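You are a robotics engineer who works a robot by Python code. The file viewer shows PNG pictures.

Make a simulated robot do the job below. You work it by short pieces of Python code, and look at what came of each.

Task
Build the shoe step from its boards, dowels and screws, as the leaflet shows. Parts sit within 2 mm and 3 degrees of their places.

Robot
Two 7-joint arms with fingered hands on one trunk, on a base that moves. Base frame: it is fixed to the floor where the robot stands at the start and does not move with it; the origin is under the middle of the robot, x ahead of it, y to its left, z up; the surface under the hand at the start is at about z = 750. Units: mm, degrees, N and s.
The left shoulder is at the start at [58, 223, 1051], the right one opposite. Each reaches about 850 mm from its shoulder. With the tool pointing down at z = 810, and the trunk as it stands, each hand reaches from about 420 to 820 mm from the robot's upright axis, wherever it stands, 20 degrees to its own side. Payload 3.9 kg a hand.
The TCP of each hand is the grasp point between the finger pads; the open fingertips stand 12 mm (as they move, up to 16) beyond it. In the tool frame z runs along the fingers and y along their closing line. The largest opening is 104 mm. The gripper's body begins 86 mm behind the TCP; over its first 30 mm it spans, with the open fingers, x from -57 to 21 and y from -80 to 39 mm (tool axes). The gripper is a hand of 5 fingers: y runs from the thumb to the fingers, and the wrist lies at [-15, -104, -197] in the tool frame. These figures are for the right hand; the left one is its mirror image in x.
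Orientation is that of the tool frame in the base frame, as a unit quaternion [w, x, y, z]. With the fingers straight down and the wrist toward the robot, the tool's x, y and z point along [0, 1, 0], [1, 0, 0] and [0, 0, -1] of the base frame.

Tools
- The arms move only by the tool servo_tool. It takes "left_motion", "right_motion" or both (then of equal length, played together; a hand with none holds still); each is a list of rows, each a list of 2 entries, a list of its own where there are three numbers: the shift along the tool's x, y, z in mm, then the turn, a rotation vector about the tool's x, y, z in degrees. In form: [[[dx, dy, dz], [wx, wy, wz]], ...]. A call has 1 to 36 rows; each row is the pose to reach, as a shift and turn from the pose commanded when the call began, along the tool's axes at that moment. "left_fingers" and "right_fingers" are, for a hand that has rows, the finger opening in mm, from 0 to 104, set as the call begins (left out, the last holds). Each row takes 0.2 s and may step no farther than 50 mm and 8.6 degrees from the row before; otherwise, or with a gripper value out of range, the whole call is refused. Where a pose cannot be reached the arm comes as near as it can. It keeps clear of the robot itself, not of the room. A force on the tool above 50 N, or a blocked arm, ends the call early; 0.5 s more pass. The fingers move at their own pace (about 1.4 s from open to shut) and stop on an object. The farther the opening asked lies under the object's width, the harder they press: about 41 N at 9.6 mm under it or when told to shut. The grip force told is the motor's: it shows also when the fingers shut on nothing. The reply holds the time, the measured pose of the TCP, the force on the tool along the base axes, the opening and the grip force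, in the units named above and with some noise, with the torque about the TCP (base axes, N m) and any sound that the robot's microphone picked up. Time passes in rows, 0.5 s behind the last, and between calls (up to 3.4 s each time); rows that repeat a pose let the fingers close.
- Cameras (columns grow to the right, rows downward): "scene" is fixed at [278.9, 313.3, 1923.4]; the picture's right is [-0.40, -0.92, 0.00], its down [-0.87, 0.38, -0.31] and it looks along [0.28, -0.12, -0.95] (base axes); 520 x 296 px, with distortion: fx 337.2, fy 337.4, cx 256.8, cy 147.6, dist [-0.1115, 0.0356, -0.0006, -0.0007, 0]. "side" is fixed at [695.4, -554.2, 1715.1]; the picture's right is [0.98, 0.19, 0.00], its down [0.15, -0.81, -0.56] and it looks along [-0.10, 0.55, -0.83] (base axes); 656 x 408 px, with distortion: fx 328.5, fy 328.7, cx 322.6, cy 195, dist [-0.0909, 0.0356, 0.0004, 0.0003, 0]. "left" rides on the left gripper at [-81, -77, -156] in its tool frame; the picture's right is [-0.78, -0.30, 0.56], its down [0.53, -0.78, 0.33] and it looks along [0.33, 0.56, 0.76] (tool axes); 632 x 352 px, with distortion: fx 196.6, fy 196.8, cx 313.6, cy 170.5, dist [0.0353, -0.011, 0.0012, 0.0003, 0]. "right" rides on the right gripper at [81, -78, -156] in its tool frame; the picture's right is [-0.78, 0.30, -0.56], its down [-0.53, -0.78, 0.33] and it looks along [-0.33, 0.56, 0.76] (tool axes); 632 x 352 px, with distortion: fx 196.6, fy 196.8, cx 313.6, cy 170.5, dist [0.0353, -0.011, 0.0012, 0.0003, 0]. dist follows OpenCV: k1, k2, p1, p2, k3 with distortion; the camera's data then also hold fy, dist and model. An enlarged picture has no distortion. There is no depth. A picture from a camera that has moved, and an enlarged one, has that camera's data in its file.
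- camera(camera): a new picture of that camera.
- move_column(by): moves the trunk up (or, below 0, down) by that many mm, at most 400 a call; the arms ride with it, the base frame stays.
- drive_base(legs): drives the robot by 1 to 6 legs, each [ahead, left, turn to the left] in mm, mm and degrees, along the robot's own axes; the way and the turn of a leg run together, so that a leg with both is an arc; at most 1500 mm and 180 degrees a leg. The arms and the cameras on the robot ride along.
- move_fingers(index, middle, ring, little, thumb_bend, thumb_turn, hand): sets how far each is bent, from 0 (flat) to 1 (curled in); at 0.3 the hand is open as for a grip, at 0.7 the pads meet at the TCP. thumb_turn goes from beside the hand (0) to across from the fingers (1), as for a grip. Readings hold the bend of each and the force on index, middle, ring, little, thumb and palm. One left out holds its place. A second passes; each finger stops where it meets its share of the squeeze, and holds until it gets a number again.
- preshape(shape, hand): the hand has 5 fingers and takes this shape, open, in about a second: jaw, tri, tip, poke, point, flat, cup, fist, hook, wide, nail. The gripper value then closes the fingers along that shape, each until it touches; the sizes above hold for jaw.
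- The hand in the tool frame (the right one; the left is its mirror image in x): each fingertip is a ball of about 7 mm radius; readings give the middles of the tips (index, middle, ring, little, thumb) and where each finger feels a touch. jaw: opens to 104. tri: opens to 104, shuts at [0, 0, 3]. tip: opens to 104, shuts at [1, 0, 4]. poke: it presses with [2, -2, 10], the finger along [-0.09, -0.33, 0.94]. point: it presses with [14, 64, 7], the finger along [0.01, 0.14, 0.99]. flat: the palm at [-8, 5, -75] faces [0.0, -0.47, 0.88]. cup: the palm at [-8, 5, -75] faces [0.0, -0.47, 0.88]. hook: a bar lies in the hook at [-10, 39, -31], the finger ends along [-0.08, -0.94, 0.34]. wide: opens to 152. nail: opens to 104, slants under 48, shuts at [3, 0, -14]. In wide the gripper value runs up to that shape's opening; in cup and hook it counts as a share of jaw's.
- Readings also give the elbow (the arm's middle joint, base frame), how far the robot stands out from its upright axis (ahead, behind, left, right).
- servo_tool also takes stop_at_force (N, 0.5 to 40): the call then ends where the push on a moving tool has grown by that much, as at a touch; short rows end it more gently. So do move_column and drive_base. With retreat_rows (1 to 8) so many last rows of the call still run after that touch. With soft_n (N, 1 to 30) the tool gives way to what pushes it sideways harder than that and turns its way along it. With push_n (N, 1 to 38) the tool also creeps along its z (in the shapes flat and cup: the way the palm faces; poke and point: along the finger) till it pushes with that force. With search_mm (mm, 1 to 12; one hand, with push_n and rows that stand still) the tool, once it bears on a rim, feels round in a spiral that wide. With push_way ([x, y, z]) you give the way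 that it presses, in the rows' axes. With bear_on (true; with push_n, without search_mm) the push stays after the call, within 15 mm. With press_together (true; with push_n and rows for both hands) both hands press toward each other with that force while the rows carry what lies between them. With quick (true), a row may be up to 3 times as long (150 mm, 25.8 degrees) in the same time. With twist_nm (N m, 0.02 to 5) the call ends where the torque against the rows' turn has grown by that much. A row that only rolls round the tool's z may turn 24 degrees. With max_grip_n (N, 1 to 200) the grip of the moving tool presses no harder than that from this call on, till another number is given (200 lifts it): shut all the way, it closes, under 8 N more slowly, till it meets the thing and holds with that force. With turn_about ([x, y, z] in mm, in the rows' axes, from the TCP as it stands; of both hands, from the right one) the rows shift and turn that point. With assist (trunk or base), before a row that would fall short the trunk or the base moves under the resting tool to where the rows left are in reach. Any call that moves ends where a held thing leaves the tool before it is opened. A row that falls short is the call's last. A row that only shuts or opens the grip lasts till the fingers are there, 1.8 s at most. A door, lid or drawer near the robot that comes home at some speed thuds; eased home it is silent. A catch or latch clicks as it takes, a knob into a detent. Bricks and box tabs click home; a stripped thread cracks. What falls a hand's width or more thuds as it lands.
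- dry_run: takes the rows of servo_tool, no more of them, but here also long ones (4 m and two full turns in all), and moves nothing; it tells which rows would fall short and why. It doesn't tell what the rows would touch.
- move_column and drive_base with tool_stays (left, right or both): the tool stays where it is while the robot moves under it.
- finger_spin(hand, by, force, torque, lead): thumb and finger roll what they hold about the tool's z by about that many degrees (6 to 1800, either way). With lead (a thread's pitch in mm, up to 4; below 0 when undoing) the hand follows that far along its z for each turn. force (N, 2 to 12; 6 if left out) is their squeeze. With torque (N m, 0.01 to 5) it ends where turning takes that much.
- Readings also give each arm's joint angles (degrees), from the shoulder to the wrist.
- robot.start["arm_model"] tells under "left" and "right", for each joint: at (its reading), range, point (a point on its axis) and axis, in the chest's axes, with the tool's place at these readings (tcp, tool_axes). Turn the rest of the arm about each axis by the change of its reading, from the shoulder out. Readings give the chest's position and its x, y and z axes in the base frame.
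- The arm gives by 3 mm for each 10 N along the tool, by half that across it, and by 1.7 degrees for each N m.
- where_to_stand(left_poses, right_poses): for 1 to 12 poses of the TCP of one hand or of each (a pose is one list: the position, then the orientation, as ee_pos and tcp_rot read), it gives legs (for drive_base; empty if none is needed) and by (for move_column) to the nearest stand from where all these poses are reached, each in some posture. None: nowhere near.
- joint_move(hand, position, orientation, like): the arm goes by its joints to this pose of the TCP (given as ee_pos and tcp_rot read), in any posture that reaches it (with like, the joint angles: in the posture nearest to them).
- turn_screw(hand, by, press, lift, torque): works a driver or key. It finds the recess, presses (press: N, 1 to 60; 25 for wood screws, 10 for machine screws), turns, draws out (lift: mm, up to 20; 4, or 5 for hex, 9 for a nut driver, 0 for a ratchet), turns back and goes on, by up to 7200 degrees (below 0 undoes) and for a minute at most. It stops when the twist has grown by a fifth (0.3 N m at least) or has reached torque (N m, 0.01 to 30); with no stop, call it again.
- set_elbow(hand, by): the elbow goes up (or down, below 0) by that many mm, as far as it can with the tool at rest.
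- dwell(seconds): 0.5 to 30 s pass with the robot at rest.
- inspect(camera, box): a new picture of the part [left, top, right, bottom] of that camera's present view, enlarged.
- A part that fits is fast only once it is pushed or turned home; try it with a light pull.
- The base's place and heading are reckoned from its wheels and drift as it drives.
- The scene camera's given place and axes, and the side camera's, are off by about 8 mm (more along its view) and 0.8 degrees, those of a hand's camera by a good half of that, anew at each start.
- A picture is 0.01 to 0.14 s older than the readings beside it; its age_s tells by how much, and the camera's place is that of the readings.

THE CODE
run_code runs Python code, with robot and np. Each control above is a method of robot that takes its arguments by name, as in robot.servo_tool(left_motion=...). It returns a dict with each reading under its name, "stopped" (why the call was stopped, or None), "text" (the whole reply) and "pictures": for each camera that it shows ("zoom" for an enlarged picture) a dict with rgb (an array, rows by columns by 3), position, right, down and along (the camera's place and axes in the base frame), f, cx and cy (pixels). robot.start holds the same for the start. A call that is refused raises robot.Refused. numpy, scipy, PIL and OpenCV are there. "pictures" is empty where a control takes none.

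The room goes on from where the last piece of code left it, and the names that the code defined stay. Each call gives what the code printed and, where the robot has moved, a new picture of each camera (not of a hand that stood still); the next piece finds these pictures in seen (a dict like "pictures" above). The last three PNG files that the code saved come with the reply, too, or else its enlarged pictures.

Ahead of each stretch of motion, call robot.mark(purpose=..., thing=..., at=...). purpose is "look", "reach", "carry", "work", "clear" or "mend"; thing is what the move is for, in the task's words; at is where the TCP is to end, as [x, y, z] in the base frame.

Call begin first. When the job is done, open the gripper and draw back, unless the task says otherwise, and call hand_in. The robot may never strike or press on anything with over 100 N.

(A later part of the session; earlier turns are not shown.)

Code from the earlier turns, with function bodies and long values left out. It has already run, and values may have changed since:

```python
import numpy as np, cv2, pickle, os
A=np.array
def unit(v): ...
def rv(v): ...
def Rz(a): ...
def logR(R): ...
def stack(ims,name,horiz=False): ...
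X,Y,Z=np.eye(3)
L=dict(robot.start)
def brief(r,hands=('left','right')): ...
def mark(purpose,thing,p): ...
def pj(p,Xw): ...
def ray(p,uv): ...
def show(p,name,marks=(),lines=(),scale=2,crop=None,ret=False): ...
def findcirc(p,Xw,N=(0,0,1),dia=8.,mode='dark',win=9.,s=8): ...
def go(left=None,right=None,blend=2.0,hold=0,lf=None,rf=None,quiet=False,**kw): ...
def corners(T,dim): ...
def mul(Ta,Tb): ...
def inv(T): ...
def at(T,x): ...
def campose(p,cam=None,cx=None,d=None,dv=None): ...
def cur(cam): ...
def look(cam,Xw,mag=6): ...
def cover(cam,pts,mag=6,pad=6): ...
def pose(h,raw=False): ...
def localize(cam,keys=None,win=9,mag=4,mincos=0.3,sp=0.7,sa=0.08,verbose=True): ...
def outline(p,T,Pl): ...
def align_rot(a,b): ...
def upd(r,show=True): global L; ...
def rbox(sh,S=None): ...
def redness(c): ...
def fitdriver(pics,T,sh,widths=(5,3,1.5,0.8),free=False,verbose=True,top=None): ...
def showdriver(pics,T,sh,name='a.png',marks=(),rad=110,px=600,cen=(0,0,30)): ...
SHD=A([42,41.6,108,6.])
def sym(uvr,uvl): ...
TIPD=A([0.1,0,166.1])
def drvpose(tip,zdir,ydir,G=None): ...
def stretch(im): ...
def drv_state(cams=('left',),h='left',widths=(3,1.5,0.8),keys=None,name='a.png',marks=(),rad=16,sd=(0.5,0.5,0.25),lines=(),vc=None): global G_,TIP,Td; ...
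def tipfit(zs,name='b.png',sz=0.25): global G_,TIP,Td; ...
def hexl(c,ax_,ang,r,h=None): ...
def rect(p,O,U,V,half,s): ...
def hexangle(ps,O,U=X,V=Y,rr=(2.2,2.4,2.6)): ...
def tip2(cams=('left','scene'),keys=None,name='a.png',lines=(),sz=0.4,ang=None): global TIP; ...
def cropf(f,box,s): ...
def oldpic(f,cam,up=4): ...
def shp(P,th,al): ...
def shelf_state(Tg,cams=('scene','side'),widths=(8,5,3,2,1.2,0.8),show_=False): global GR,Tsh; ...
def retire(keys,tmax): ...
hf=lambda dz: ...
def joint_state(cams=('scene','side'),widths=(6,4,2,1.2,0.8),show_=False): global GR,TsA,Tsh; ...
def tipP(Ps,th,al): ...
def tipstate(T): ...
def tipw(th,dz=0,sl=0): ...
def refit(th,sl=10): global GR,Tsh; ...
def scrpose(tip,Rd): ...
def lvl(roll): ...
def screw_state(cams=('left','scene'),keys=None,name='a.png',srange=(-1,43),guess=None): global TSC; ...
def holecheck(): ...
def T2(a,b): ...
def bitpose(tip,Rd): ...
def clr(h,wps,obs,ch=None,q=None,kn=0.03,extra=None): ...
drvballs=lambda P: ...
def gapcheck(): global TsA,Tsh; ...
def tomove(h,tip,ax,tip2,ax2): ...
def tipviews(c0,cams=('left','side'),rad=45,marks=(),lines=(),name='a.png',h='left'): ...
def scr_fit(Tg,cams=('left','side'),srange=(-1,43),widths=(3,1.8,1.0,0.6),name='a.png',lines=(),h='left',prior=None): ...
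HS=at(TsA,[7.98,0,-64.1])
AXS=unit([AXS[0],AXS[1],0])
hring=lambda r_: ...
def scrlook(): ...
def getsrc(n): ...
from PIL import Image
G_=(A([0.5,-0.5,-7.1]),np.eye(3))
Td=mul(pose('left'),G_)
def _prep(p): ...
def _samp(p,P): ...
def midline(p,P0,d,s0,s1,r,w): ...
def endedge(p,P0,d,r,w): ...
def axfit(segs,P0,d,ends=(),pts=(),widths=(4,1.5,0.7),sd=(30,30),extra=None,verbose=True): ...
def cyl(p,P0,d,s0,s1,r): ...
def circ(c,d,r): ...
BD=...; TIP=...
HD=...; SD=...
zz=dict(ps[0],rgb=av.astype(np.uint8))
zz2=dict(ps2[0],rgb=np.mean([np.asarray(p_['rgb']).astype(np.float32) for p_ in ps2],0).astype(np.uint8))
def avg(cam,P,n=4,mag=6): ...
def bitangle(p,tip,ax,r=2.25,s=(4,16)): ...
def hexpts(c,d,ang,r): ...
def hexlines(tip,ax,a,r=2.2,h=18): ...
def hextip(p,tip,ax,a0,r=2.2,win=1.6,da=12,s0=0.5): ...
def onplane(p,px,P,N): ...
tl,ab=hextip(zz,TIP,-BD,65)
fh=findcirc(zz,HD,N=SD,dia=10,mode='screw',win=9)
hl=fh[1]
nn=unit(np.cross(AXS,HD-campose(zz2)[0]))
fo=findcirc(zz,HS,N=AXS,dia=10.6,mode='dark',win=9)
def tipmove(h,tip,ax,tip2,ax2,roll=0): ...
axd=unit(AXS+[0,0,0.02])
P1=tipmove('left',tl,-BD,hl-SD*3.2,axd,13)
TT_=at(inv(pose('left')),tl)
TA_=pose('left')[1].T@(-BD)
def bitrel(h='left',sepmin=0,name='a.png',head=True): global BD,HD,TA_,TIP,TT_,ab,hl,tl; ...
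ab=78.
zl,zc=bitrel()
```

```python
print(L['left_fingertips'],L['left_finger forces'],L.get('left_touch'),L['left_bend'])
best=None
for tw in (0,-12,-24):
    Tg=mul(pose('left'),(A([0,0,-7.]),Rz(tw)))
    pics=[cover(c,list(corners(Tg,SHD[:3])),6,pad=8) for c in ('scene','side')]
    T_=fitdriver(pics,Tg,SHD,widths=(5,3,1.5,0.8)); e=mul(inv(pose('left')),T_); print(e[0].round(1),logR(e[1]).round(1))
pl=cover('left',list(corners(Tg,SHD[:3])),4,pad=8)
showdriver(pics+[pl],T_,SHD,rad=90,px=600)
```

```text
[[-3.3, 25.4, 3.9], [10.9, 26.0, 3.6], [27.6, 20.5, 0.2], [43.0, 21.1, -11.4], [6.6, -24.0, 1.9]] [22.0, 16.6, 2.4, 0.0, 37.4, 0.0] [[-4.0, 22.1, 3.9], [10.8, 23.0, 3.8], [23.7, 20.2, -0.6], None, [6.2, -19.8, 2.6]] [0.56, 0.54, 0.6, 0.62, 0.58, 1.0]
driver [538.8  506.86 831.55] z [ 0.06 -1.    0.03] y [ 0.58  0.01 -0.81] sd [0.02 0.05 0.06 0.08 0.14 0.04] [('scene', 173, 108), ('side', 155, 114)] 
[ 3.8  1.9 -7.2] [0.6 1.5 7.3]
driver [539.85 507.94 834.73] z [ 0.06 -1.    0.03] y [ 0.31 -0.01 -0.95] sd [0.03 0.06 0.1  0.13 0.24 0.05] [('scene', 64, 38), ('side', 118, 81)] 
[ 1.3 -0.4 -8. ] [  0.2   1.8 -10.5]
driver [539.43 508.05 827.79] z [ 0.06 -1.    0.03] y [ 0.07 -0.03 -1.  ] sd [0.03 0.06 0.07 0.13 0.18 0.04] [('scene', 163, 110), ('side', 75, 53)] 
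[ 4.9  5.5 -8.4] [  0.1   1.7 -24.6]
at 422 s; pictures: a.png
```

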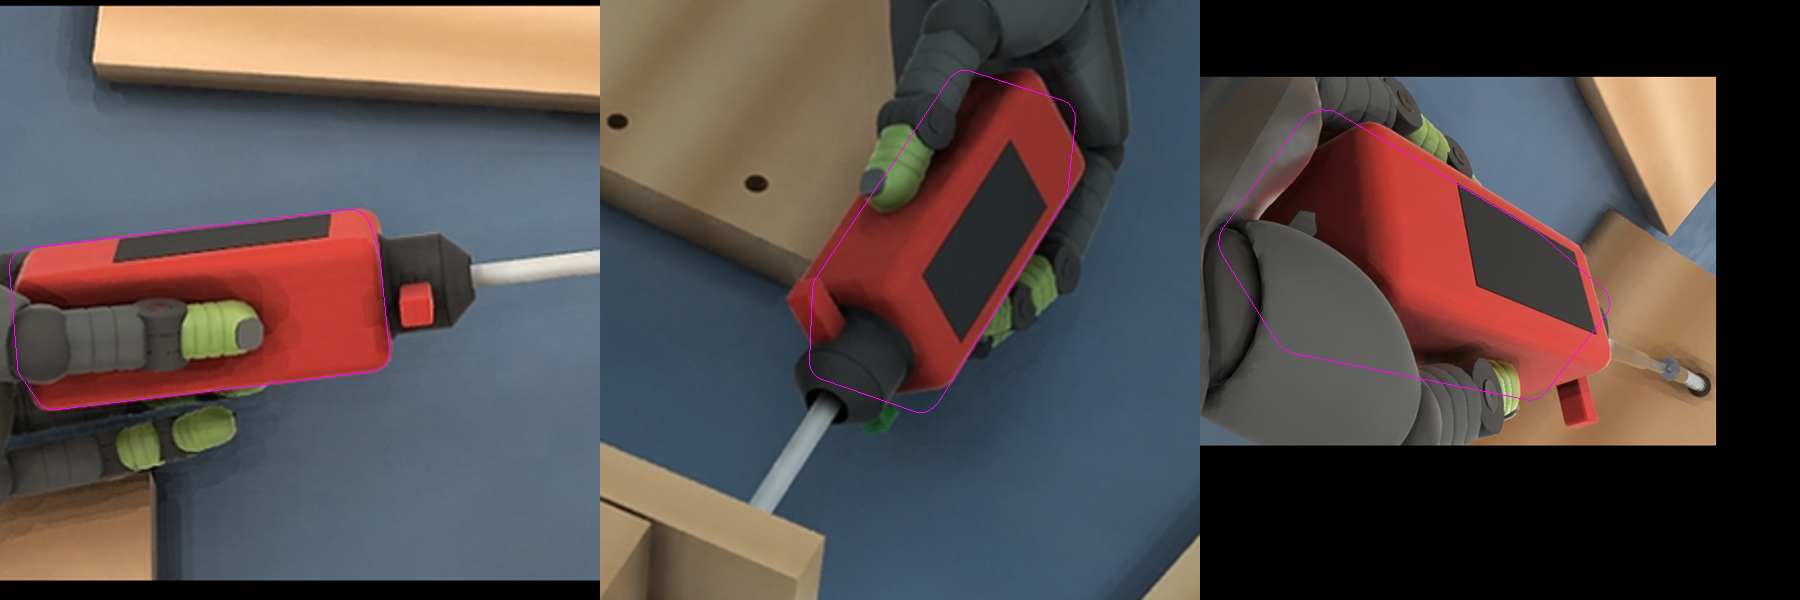

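```python
def bodyfit(h='left',tws=(0,),cams=('scene','side'),g=None):
    global G_,Td
    P=pose(h); g=g or G_; out=[]
    pics=[cover(c,list(corners(mul(P,g),SHD[:3]+6)),6,pad=8) for c in cams]
    for tw in tws:
        T_=fitdriver(pics,mul(P,(g[0],g[1]@Rz(tw))),SHD,widths=(4,2.5,1.5,0.8),verbose=False); sc=0
        for p in pics:
            idx,uv=outline(p,T_,rbox(SHD)); u2=np.concatenate([uv,uv[:1]]); Q=np.concatenate([u2[i]+(u2[i+1]-u2[i])*np.arange(0,1,1/max(1e-3,np.linalg.norm(u2[i+1]-u2[i])))[:,None] for i in range(len(uv))]).astype(np.float32)
            f=redness(p['_f']); G=np.hypot(cv2.Sobel(f,cv2.CV_32F,1,0),cv2.Sobel(f,cv2.CV_32F,0,1)); sc+=cv2.remap(G,Q[None,:,0],Q[None,:,1],cv2.INTER_LINEAR).mean()
        out.append((sc,T_))
    Td=max(out,key=lambda o:o[0])[1]; G_=mul(inv(P),Td); print('  driver in tool',G_[0].round(1),logR(G_[1]).round(1),[(round(float(s),2),round(logR(mul(inv(P),t)[1])[2])) for s,t in out]); return pics
pics=bodyfit(tws=(-6,0,6),g=(A([2.5,0.5,-7.2]),rv([0.5,1.5,9])))
showdriver(pics+[pl],Td,SHD,rad=90,px=500,name='b.png')
t=at(Td,TIPD); print(t,Td[1])
zd=look('side',t+[0,40,0],6)
TIP,BD=axfit([(zc,3,10,2.05),(zc,10,18,2.05),(zc,28,45,3.45),(zc,45,62,3.45),(zc,62,80,3.45),(zd,45,62,3.45),(zd,62,78,3.45),(zl,8,18,2.1),(zl,30,50,3.45)],t,-Td[1][:,2],ends=[(zc,2.1)],widths=(1.2,0.7),sd=(3,1))
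tl,ab=hextip(zl,TIP,-BD,90,win=0.9,da=24); print(tl,ab)
stack([show(zl,None,lines=hexlines(tl,-BD,ab)+[circ(hl,SD,5)],crop=(tl,45),scale=6),stretch(show(zl,None,crop=(tl,45),scale=6)),show(zc,None,crop=(tl,45),scale=6,marks=[tl,hl])],'a.png',True)
```

```text
driver in tool [ 3.9  1.7 -7.1] [0.7 1.5 7.7] [(0.4, 8), (0.41, 8), (0.4, 8)]
[548.66 341.07 836.96] [[-0.81  0.59  0.06]
 [-0.07  0.01 -1.  ]
 [-0.59 -0.81  0.03]]
  axis [549.12 339.89 836.45] [-0.07  1.   -0.02] res [ 0.03  0.05 -0.14 -0.07  0.13 -0.16  0.02 -0.02  0.15  0.  ] r [1.9  1.95 3.25 3.25 3.2  3.55 3.45 2.25 3.4 ]
[548.41 339.83 835.73] 70.0
at 422 s; pictures: b.png, a.png
```

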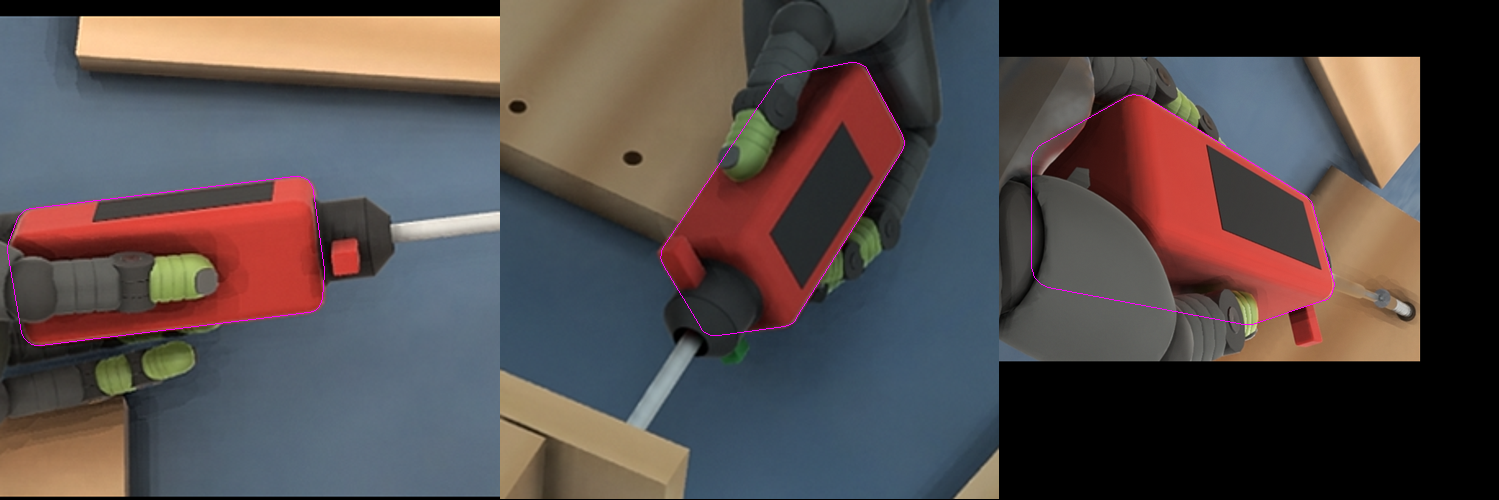

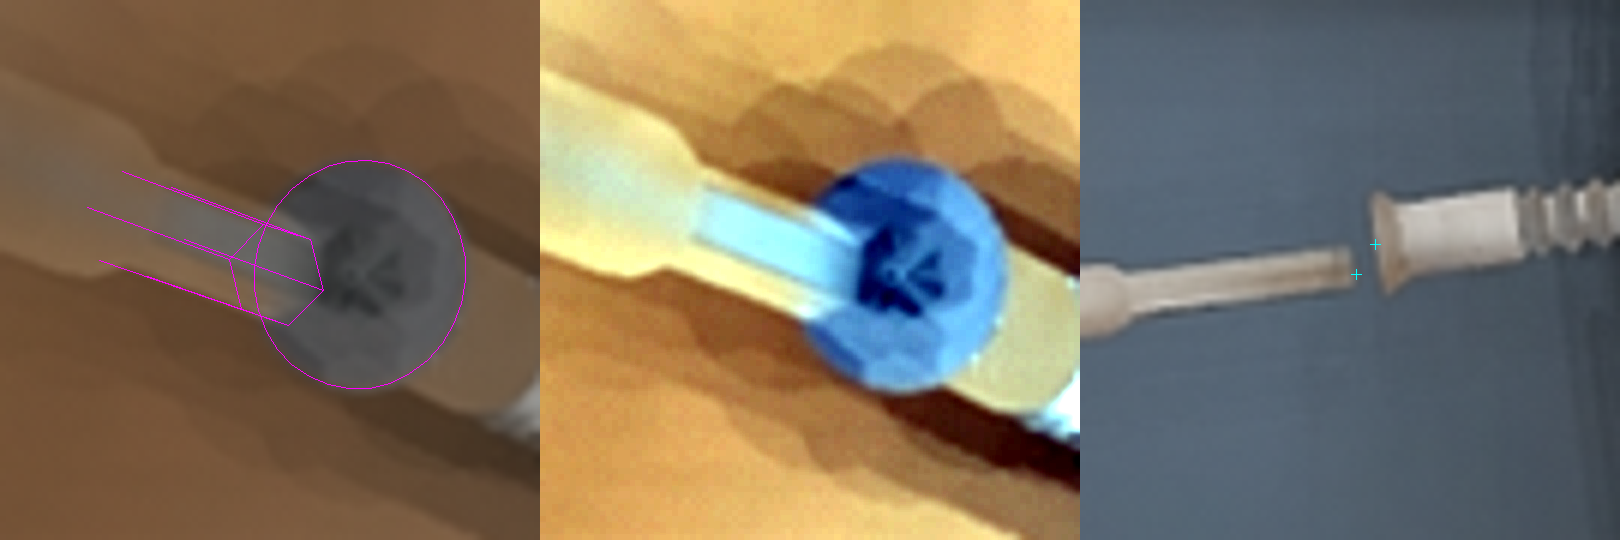

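```python
def rel2(zl,zc,ang,name='a.png',da=4):
    global tl,hl,ab,HD,SD,TIP,BD
    TIP,BD=axfit([(zc,3,10,2.05),(zc,10,18,2.05),(zc,28,45,3.45),(zc,45,62,3.45),(zc,62,80,3.45),(zl,8,18,2.1),(zl,30,50,3.45)],TIP,-Td[1][:,2],ends=[(zc,2.1)],widths=(1.2,0.7),sd=(3,0.2),verbose=False)
    tl,ab=hextip(zl,TIP,-BD,ang,win=1.2,da=da)
    ml=midline(zc,HD,SD,3,12,3.4,1.2); n_=ml[1]; ce=[endedge(zc,ml[0]-SD*7.5+s*n_*3.0,SD,1.5,1.0) for s in (-1,1)]; hs=(ce[0][0]+ce[1][0])/2; m_=ce[0][1]
    yh=HD+SD*((hs-HD)@m_+(5-1.5)*abs(SD@unit(HD-campose(zc)[0]))*0.8)/(SD@m_)
    fh=findcirc(zl,hl,N=SD,dia=10.1,mode='screw',win=8.5); hl=onplane(zl,fh[0],yh,SD)
    mb=midline(zc,TIP,BD,3,14,2.05,1.2); e=hl-tl
    print('  tip',tl.round(2),'ang',ab,'head',hl.round(2),np.round(fh[2:],2),'ahead %.2f'%(e@AXS),'lateral',(e-AXS*(e@AXS)).round(2),'| across scene view: scene %.2f left %.2f'%((ml[0]-SD*7.5-(mb[0]-BD*8.5))@n_,e@n_),n_.round(2))
    stack([stretch(show(zl,None,crop=(tl,45),scale=6)),show(zl,None,lines=hexlines(tl,-BD,ab)+[circ(hl,SD,5)],crop=(tl,45),scale=6),show(zc,None,crop=(tl,45),scale=6,marks=[tl,hl])],name,True)
rel2(zl,zc,93)
```

```text
tip [548.89 337.46 835.57] ang 93.0 head [550.6  337.74 837.96] [10.14  0.22 28.1 ] ahead -0.18 lateral [1.72 0.09 2.38] | across scene view: scene 1.82 left 2.43 [0.94 0.1  0.34]
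at 422 s; pictures: a.png
```

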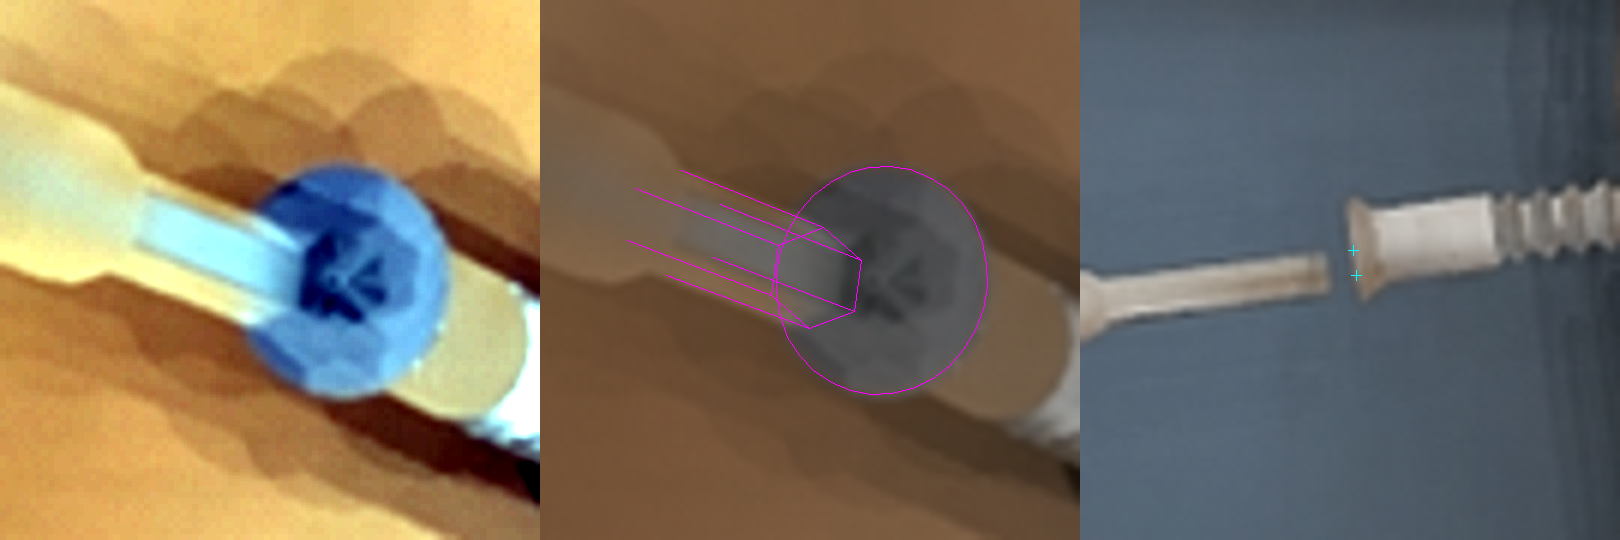

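```python
t0=A([548.9,340.2,835.8]); ax0=Td[1][:,2]; axd=unit(AXS+[0,0,0.025])
dl=A([1.65,0,2.0])+AXS*0.6
P1=tipmove('left',t0,ax0,t0+dl,axd,-15); print(P1[0].round(1),pose('left')[0].round(1))
TT_=at(inv(pose('left')),t0)
r=go(left=[(P1[0],P1[1],3,4)],blend=1.0,hold=1)
print(L['left_fingertips'],L['left_finger forces'])
G0=G_; pics=bodyfit(tws=(-14,-7,0))
def tipend(zc,t,d):
    _prep(zc); v=unit(t-zc['pose'][0]); n=unit(np.cross(d,v)); o=np.arange(-2.5,4,0.05)
    im,_=_samp(zc,t+np.linspace(-1,1,7)[:,None,None]*n+o[None,:,None]*d); g=np.gradient(im.mean(0)[:,0]); k=g.argmax(); return t+d*o[k],g[k]
def rel2(ang,name='a.png',da=4,yt=None):
    global tl,hl,ab,HD,SD,TIP,BD,zl,zc
    t=at(Td,TIPD+[0,0,0.8]); BD=-Td[1][:,2]; zl=avg('left',t,4); zc=avg('scene',t+BD*15,4)
    TIP,BD=axfit([(zc,3,10,2.15),(zc,10,18,2.15),(zc,28,45,3.45),(zc,45,62,3.45),(zc,62,80,3.45),(zl,8,18,2.1),(zl,30,50,3.45)],t,BD,widths=(1.2,0.7),sd=(1,0.2),verbose=False)
    TIP,g=tipend(zc,TIP,BD); print('  end shift %.2f'%((TIP-t)@BD))
    tl,ab=hextip(zl,TIP,-BD,ang,win=1.2,da=da)
    ml=midline(zc,HD,SD,3,12,3.4,1.2); n_=ml[1]
    fh=findcirc(zl,hl,N=SD,dia=10.1,mode='screw',win=8.5); hl=onplane(zl,fh[0],HD,SD)
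    mb=midline(zc,TIP,BD,3,14,2.2,1.2); e=hl-tl
    print('  tip',tl.round(2),'ang',ab,'head',hl.round(2),np.round(fh[2:],2),'ahead %.2f'%(e@AXS),'lateral',(e-AXS*(e@AXS)).round(2),'| across scene view: scene %.2f left %.2f'%((ml[0]-SD*7.5-(mb[0]-BD*8.5))@n_,e@n_))
    stack([stretch(show(zl,None,crop=(tl,45),scale=6)),show(zl,None,lines=hexlines(tl,-BD,ab)+[circ(hl,SD,5)],crop=(tl,45),scale=6),show(zc,None,crop=(tl,30),scale=9,marks=[tl,hl])],name,True)
angp=lambda:(np.degrees(np.arctan2(Td[1][2,1],Td[1][0,1]))+93+54.2-48)%60+48
print('predicted',angp()); rel2(angp())
```

```text
[546.1 499.6 837.6] [541.9 500.1 835.3]
t=424.3 stopped=None | left joints allow a turn about the tool's z of: [240.0, -110.0] | stops so far: 1, the hardest at 52 N
  L [546.9 498.7 836.9] z [ 0.08 -1.    0.02] y [ 0.24 -0.   -0.97] F [-0.1 -0.  -3. ] M [-0.01 -0.01 -0.02] gap 28.8 grip 40.6 q [ 56  65 -64 109 114 -42 106]
[[-4.2, 25.6, 4.1], [11.0, 25.7, 4.1], [28.3, 18.6, -0.6], [43.0, 21.1, -11.4], [-0.4, -23.6, 3.1]] [25.0, 14.3, 0.9, 0.0, 35.9, 0.1]
  driver in tool [ 0.4  0.8 -7.2] [-0.5  1.1 -2.2] [(0.38, -3), (0.4, -2), (0.39, -2)]
predicted 68.77369783462133
  end shift 0.90
  tip [556.82 340.16 836.65] ang 70.77369783462133 head [550.94 337.88 837.67] [10.28  0.28 24.73] ahead 1.97 lateral [-5.98 -0.31  1.02] | across scene view: scene -6.32 left -5.38
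at 424 s; pictures: scene, left, side, a.png
```

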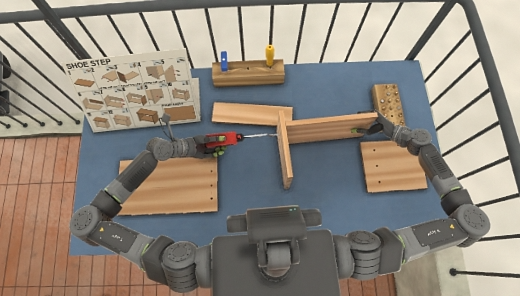

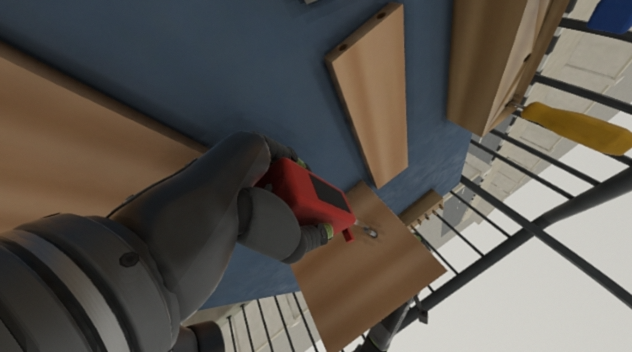

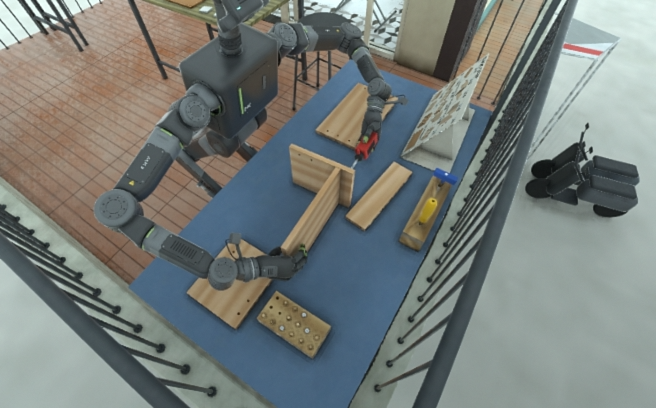

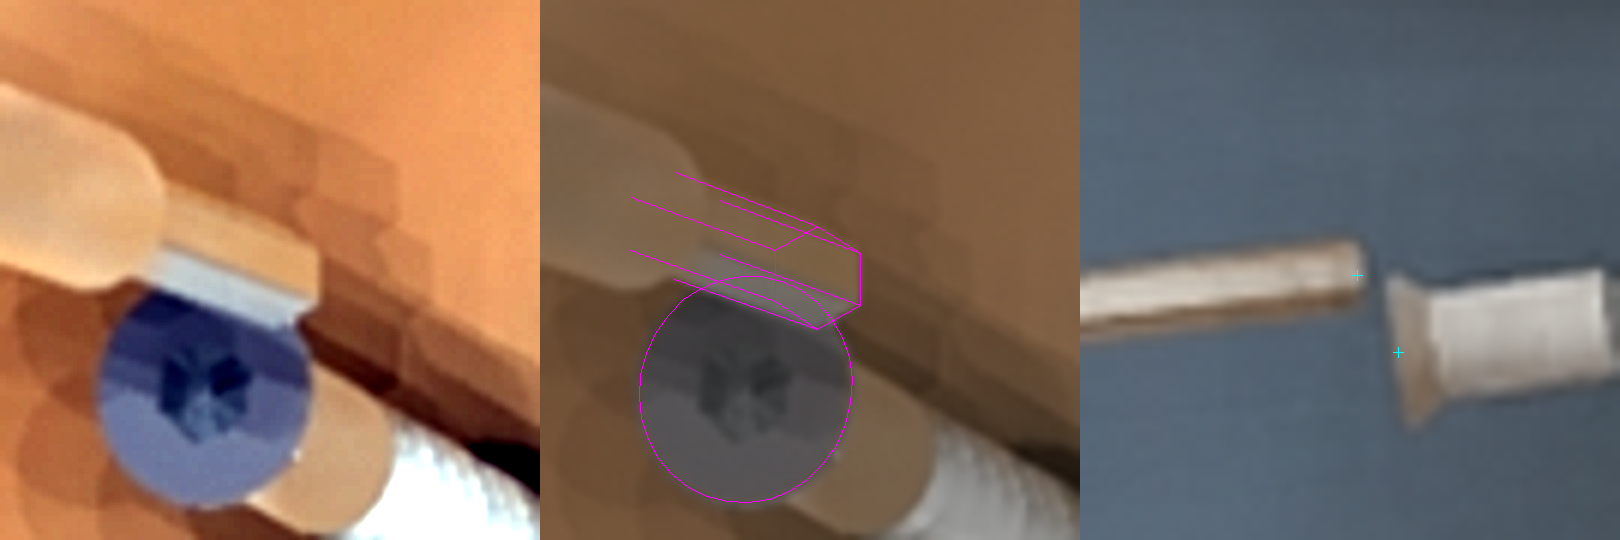

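```python
e=hl-tl; dl=e-AXS*(e@AXS)+A([-0.1,0,0]); ax0=Td[1][:,2]; print(dl,ax0)
P1=tipmove('left',tl,ax0,tl+dl,ax0,4)
r=go(left=[(P1[0],P1[1],2.5,2)],blend=1.0,hold=1)
print(L['left_fingertips'],L['left_finger forces'])
pics=bodyfit(tws=(-7,0,7))
print('predicted',angp()); rel2(angp())
```

```text
[-6.08 -0.31  1.02] [ 0.06 -1.    0.01]
t=425.8 stopped=None | left joints allow a turn about the tool's z of: [240.0, -110.0] | stops so far: 1, the hardest at 52 N
  L [540.4 498.9 838. ] z [ 0.08 -1.    0.02] y [ 0.3   0.   -0.95] F [ 0.5 -0.4 -3.3] M [ 0.02 -0.01  0.01] gap 28.8 grip 40.6 q [ 55  66 -64 111 113 -39 104]
[[-4.2, 25.6, 4.1], [12.9, 26.0, 3.7], [28.3, 18.6, -0.6], [43.0, 21.1, -11.4], [0.3, -23.6, 2.5]] [25.0, 14.0, 1.5, 0.0, 35.8, 0.0]
  driver in tool [ 0.2  0.5 -6.9] [-1.   1.  -1.7] [(0.4, -2), (0.39, -4), (0.39, 1)]
predicted 73.1318475760667
  end shift 0.25
  tip [549.9  339.35 837.82] ang 77.1318475760667 head [550.45 337.79 837.3 ] [10.12  0.31 25.8 ] ahead 1.58 lateral [ 0.46  0.02 -0.53] | across scene view: scene -0.58 left 0.18
at 426 s; pictures: scene, left, side, a.png
```

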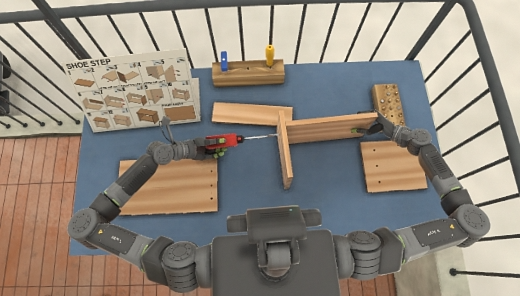

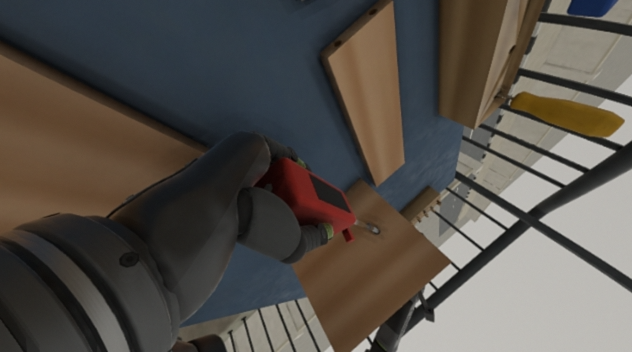

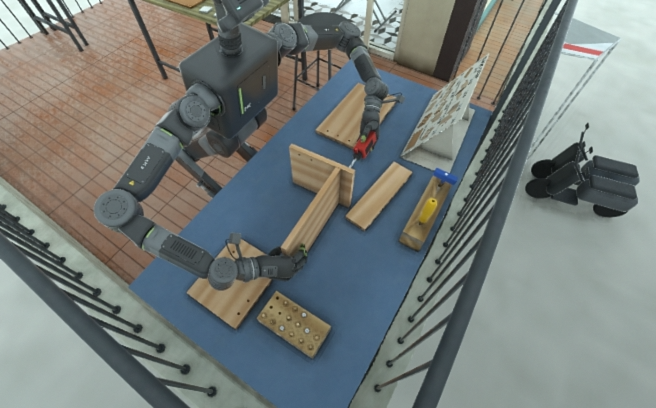

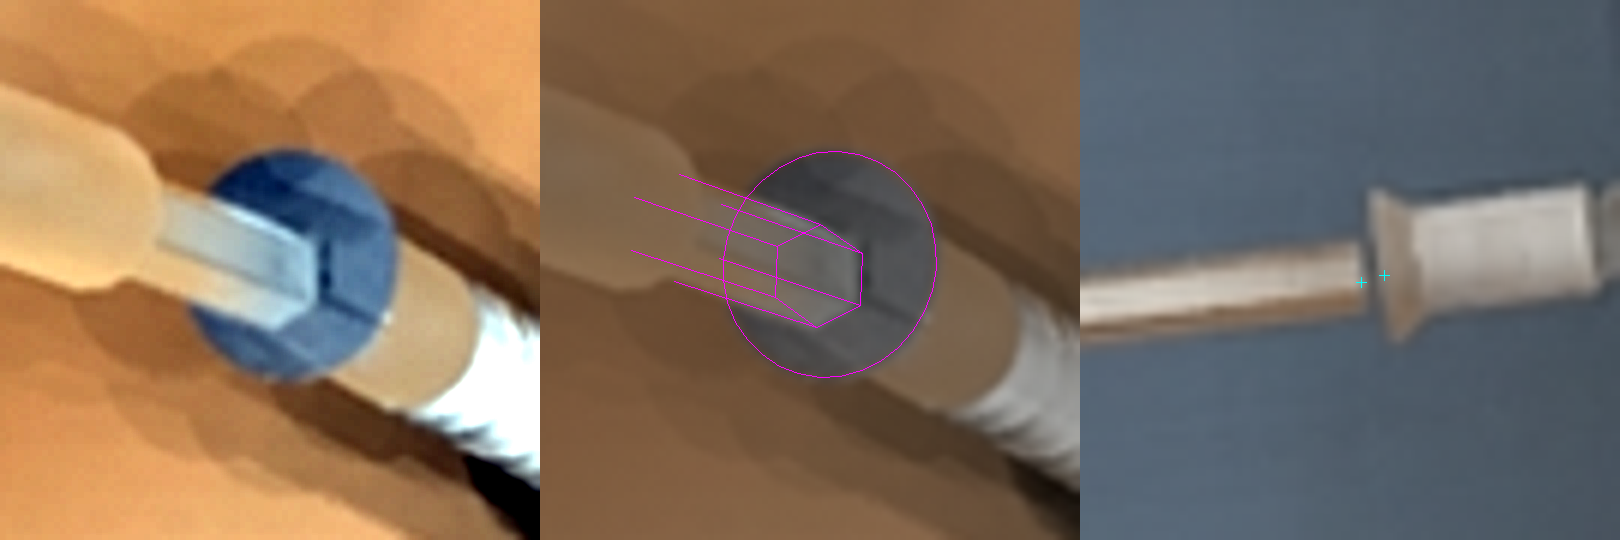

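```python
p,R=pose('left'); dl=A([0.55,0,-0.3]); fd=unit(AXS+[0,0,0.07])
rows=[dl*0.6,dl+fd*0.3,dl+fd*0.7]+[dl+fd*s for s in np.arange(1.3,9.1,0.7)]
def rowsw(h,ds,rs=None):
    R=pose(h)[1]; return [[[float(v) for v in R.T@A(d,float)],[float(v) for v in R.T@(A(rs[i],float) if rs is not None else np.zeros(3))]] for i,d in enumerate(ds)]
mark('work','screw: set the bit into its socket',p+fd*6)
r=upd(robot.servo_tool(left_motion=rowsw('left',rows),stop_at_force=2.5))
print('moved',(pose('left')[0]-p).round(2),L['left_fingertips'],L['left_finger forces'])
def seatlook(name='a.png',tws=(-7,0,7)):
    global zl,zc
    pics=bodyfit(tws=tws); t=at(Td,TIPD+[0,0,0.5]); zl=avg('left',t,3); zc=avg('scene',t+AXS*5,3)
    print('  tip by body',t.round(2),'to face %.1f'%((HS-t)@AXS),'axis',Td[1][:,2].round(3))
    stack([stretch(show(zl,None,crop=(t+AXS*10,75),scale=4)),show(zc,None,crop=(t+AXS*5,66),scale=4.5,marks=[t],lines=[[HS,HS-AXS*60]])],name,True); return t
t=seatlook()
```

```text
t=427.8 stopped=stopped in row 8 (left hand): the force on the tool changed by as much as was asked; the commanded pose now lies on the row's line, as far along as the tool got | left joints allow a turn about the tool's z of: [240.0, -110.0] | stops so far: 1, the hardest at 52 N | stopped in row 8 (left hand): the force on the tool changed by as much as was asked; the commanded pose now lies on the row's line, as far along as the tool got
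  L [540.3 496.  838.6] z [ 0.08 -1.    0.03] y [ 0.3  -0.   -0.95] F [ 0.1  0.4 -3.2] M [ 0.04 -0.01  0.  ] gap 28.0 grip 41.1 q [ 55  66 -64 111 113 -39 104]
  R [565.8  43.2 847.4] z [-0.03  0.86 -0.51] y [0.98 0.11 0.14] F [ 1.   0.2 -3.9] M [-0.04 -0.11 -0.02] gap 6.6 grip 41.1 q [ 44  81 -56  92 165 -40 -34]
moved [-0.13 -2.84  0.6 ] [[-9.6, 24.8, 4.1], [11.2, 28.0, 4.2], [28.3, 18.6, -0.6], [43.0, 21.1, -11.4], [4.4, -23.2, 2.9]] [20.1, 19.9, 0.1, 0.0, 37.2, 0.1]
  driver in tool [ 2.2  3.4 -8.6] [0.7 1.  1.3] [(0.33, 1), (0.31, 4), (0.32, 4)]
  tip by body [547.92 338.17 839.89] to face 34.9 axis [ 0.06 -1.    0.03]
at 428 s; pictures: scene, side, a.png
```

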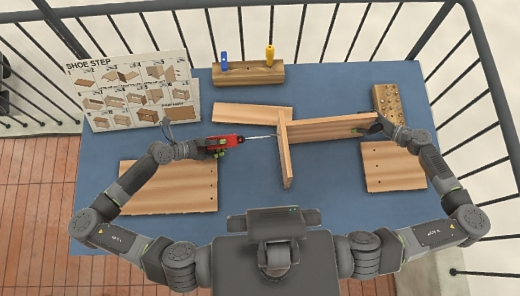

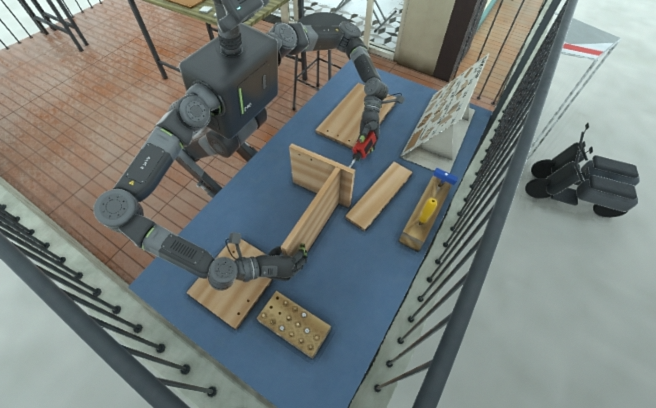

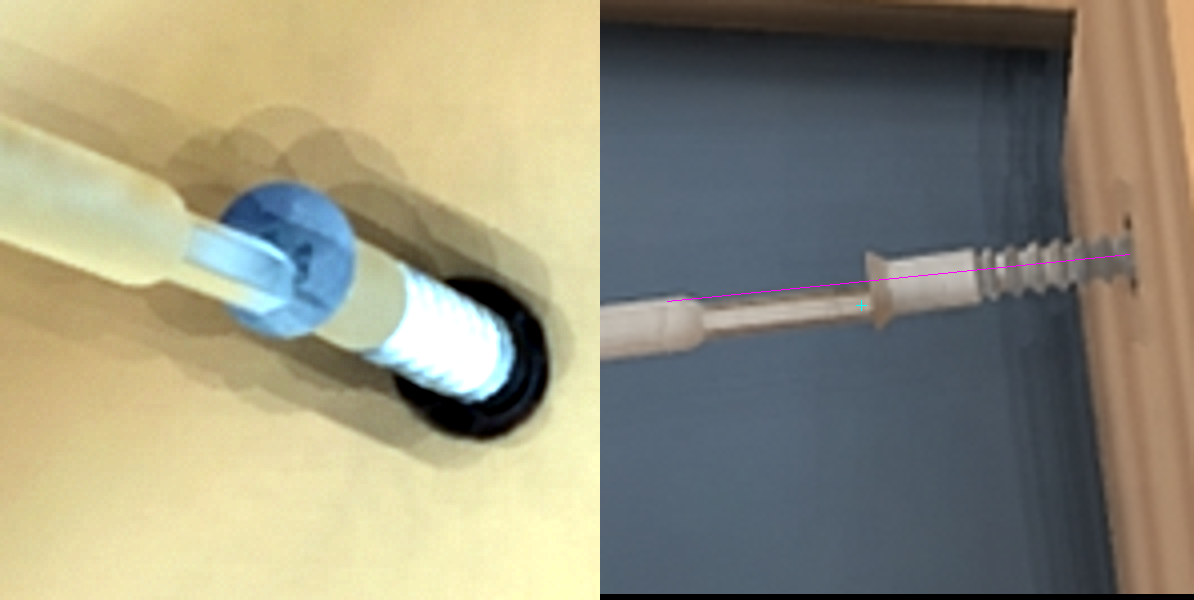

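```python
HD0=HD.copy()
def headfit(zl,zc):
    global HD,SD,hl
    fh=findcirc(zl,hl,N=SD,dia=10.1,mode='screw',win=9); 
    ml=midline(zc,HD,SD,3,12,3.4,2.0); n_=ml[1]; ce=[endedge(zc,ml[0]-SD*7.5+s*n_*3.7,SD,1.0,1.5) for s in (-1,1)]
    print('  face edges',[round(float((c-HD)@m),2) for c,m in ce]); return fh
fh=headfit(zl,zc); print(fh); hl=fh[1]
rel2(angp(),da=6)
```

```text
face edges [0.33, 0.98]
(array([324.1 , 169.23]), array([550.44, 338.29, 839.82]), np.float64(10.127083312993484), 0.2595952300329838, 26.341434478759766)
  end shift -0.60
  tip [548.55 337.3  839.69] ang 81.98280879098259 head [550.3  338.28 839.79] [10.13  0.27 25.35] ahead -0.89 lateral [1.79 0.09 0.1 ] | across scene view: scene 0.78 left 1.77
at 428 s; pictures: a.png
```

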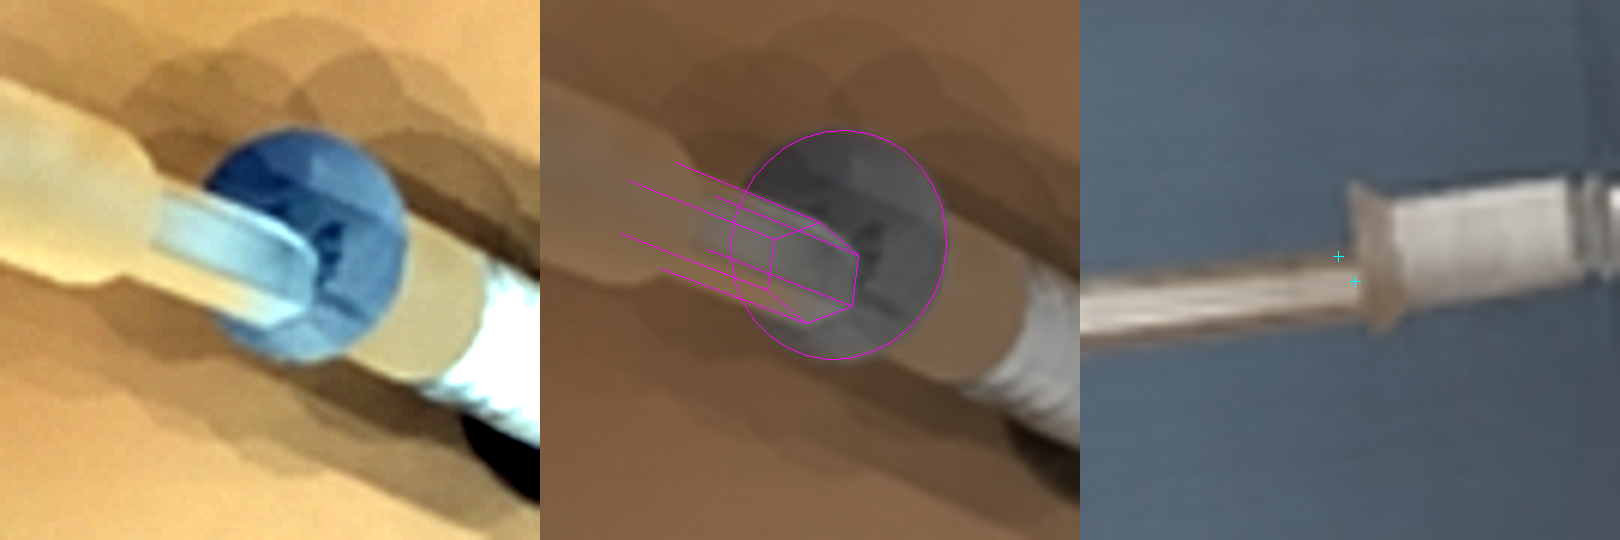

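```python
def gapfit(zc,t,d):
    _prep(zc); v=unit(t-zc['pose'][0]); n=unit(np.cross(d,v)); o=np.arange(-4,3,0.05)
    im,_=_samp(zc,t+np.linspace(-1.2,1.2,7)[:,None,None]*n+o[None,:,None]*d); pr=im.mean(0)[:,0]-0.5*im.mean(0)[:,2]; g=np.gradient(pr); m=pr.argmin(); k=m+g[m:].argmax(); j=g[:m+1].argmin()
    return t+d*o[k],o[k]-o[j],pr.min()
def rel3(name='a.png',da=6,tws=(-7,0,7)):
    global tl,hl,ab,HD,TIP,BD,zl,zc
    bodyfit(tws=tws); t=at(Td,TIPD+[0,0,0.5]); BD=-Td[1][:,2]; zl=avg('left',t,4); zc=avg('scene',t+BD*15,4)
    TIP,BD=axfit([(zc,3,10,2.25),(zc,10,18,2.25),(zc,28,45,3.5),(zc,45,62,3.5),(zc,62,80,3.5),(zl,8,18,2.1),(zl,30,50,3.45)],t,BD,widths=(1.5,0.7),sd=(1,0.2),verbose=False)
    TIP,gap,lo=gapfit(zc,TIP,BD)
    tl,ab=hextip(zl,TIP,-BD,angp()+3,win=1.2,da=da)
    fh=findcirc(zl,hl,N=SD,dia=10.1,mode='screw',win=9.5); hl=onplane(zl,fh[0],TIP-BD*gap,SD); HD=hl.copy(); e=hl-tl; lat=e-AXS*(e@AXS)
    ml=midline(zc,HD,SD,3,12,3.5,1.5); mb=midline(zc,TIP,BD,3,14,2.3,1.2); n_=ml[1]
    print('  gap %.2f (dark %.0f) tip'%(gap,lo),tl.round(2),'ang %.0f'%ab,'head',hl.round(2),np.round(fh[2:4],2),'lateral',lat.round(2),'| across scene view: scene %.2f left %.2f'%((ml[0]-SD*7.5-(mb[0]-BD*8.5))@n_,e@n_))
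    stack([stretch(show(zl,None,crop=(tl,45),scale=6)),show(zl,None,lines=hexlines(tl,-BD,ab)+[circ(hl,SD,5)],crop=(tl,45),scale=6),show(zc,None,crop=(tl,30),scale=9,marks=[tl,hl])],name,True); return lat,gap
dl=A([1.8,0,-2.2]); mark('mend','screw: set the bit into its socket',pose('left')[0]+dl)
r=upd(robot.servo_tool(left_motion=rowsw('left',[-AXS*1.3,-AXS*1.3+dl*0.5,-AXS*1.3+dl,-AXS*1.3+dl])),False); brief(r,['left']); print(L['left_fingertips'],L['left_finger forces'])
hl=A([550.4,337.4,838.]); lat,gap=rel3()
```

```text
t=428.8 stopped=None | left joints allow a turn about the tool's z of: [240.0, -120.0] | stops so far: 1, the hardest at 52 N
  L [540.7 497.7 836. ] z [ 0.08 -1.    0.02] y [ 0.3   0.   -0.95] F [-0.4 -0.4 -3.9] M [-0.01  0.03  0.02] gap 28.1 grip 40.7 q [ 54  66 -64 110 113 -39 103]
[[-9.7, 25.3, 3.8], [11.0, 26.5, 3.9], [28.3, 18.6, -0.6], [43.0, 21.1, -11.4], [0.8, -24.7, 2.4]] [21.7, 15.8, 0.1, 0.0, 34.6, 0.1]
  driver in tool [-1.4  3.4 -8.8] [0.7 1.1 3.8] [(0.31, 4), (0.31, 4), (0.31, 4)]
  gap 2.35 (dark 32) tip [551.81 339.58 840.79] ang 76 head [548.38 336.88 839.48] [10.06  0.24] lateral [-3.56 -0.19 -1.31] | across scene view: scene -2.29 left -3.93
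at 429 s; pictures: scene, side, a.png
```

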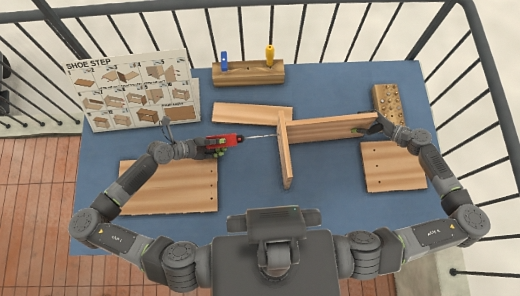

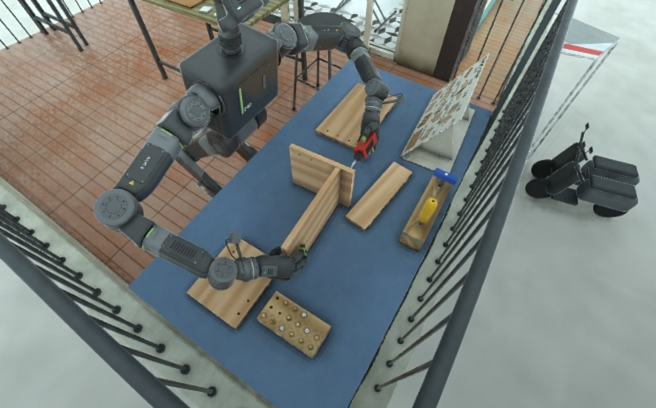

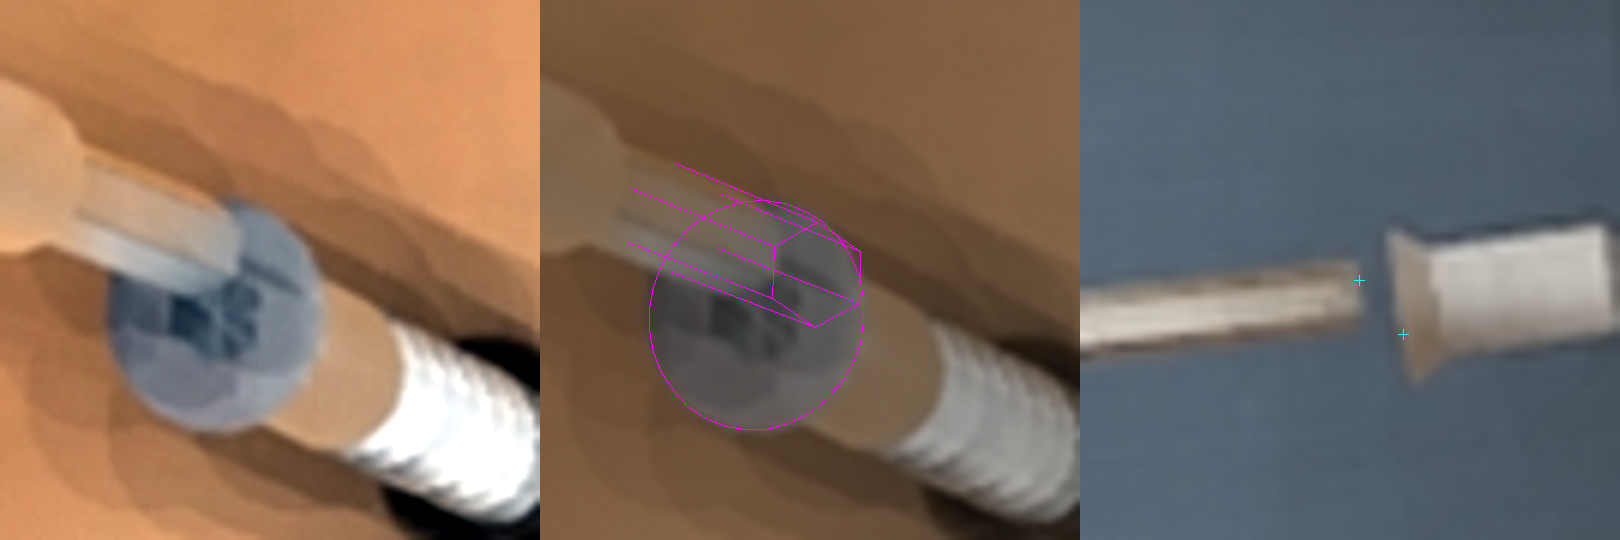

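```python
ims=[]
for i in range(4):
    r=robot.inspect(camera='left',box=[318,200,423,259]); z=r['pictures']['zoom']; print({k:v for k,v in r.items() if k not in('pictures',)} if i==0 else r.get('time_s'),np.round(z['position'],2),np.round(z['along'],4),z.get('age_s'))
    ims.append(Image.fromarray(z['rgb']))
o=Image.new('RGB',(1264,704))
for i,im in enumerate(ims): o.paste(im,((i%2)*632,(i//2)*352))
o.save('a.png'); print(np.round(cur('left')['position'],2), L['left_ee_pos'])
print(getsrc('cur'),getsrc('pose'))
```

```text
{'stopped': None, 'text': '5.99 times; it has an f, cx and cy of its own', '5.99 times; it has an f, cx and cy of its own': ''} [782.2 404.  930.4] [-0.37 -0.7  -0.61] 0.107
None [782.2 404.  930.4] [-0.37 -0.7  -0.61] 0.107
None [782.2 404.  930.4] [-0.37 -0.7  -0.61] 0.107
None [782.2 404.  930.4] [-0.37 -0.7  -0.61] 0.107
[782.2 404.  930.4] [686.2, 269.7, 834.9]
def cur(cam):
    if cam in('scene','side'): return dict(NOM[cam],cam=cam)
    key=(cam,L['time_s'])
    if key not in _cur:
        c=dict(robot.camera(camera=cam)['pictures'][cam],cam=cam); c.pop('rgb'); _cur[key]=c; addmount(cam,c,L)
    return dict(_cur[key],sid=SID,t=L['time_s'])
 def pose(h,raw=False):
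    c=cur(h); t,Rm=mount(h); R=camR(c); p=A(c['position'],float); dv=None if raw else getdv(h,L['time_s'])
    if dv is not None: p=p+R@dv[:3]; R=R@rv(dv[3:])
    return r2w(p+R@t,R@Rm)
at 429 s; pictures: a.png
```

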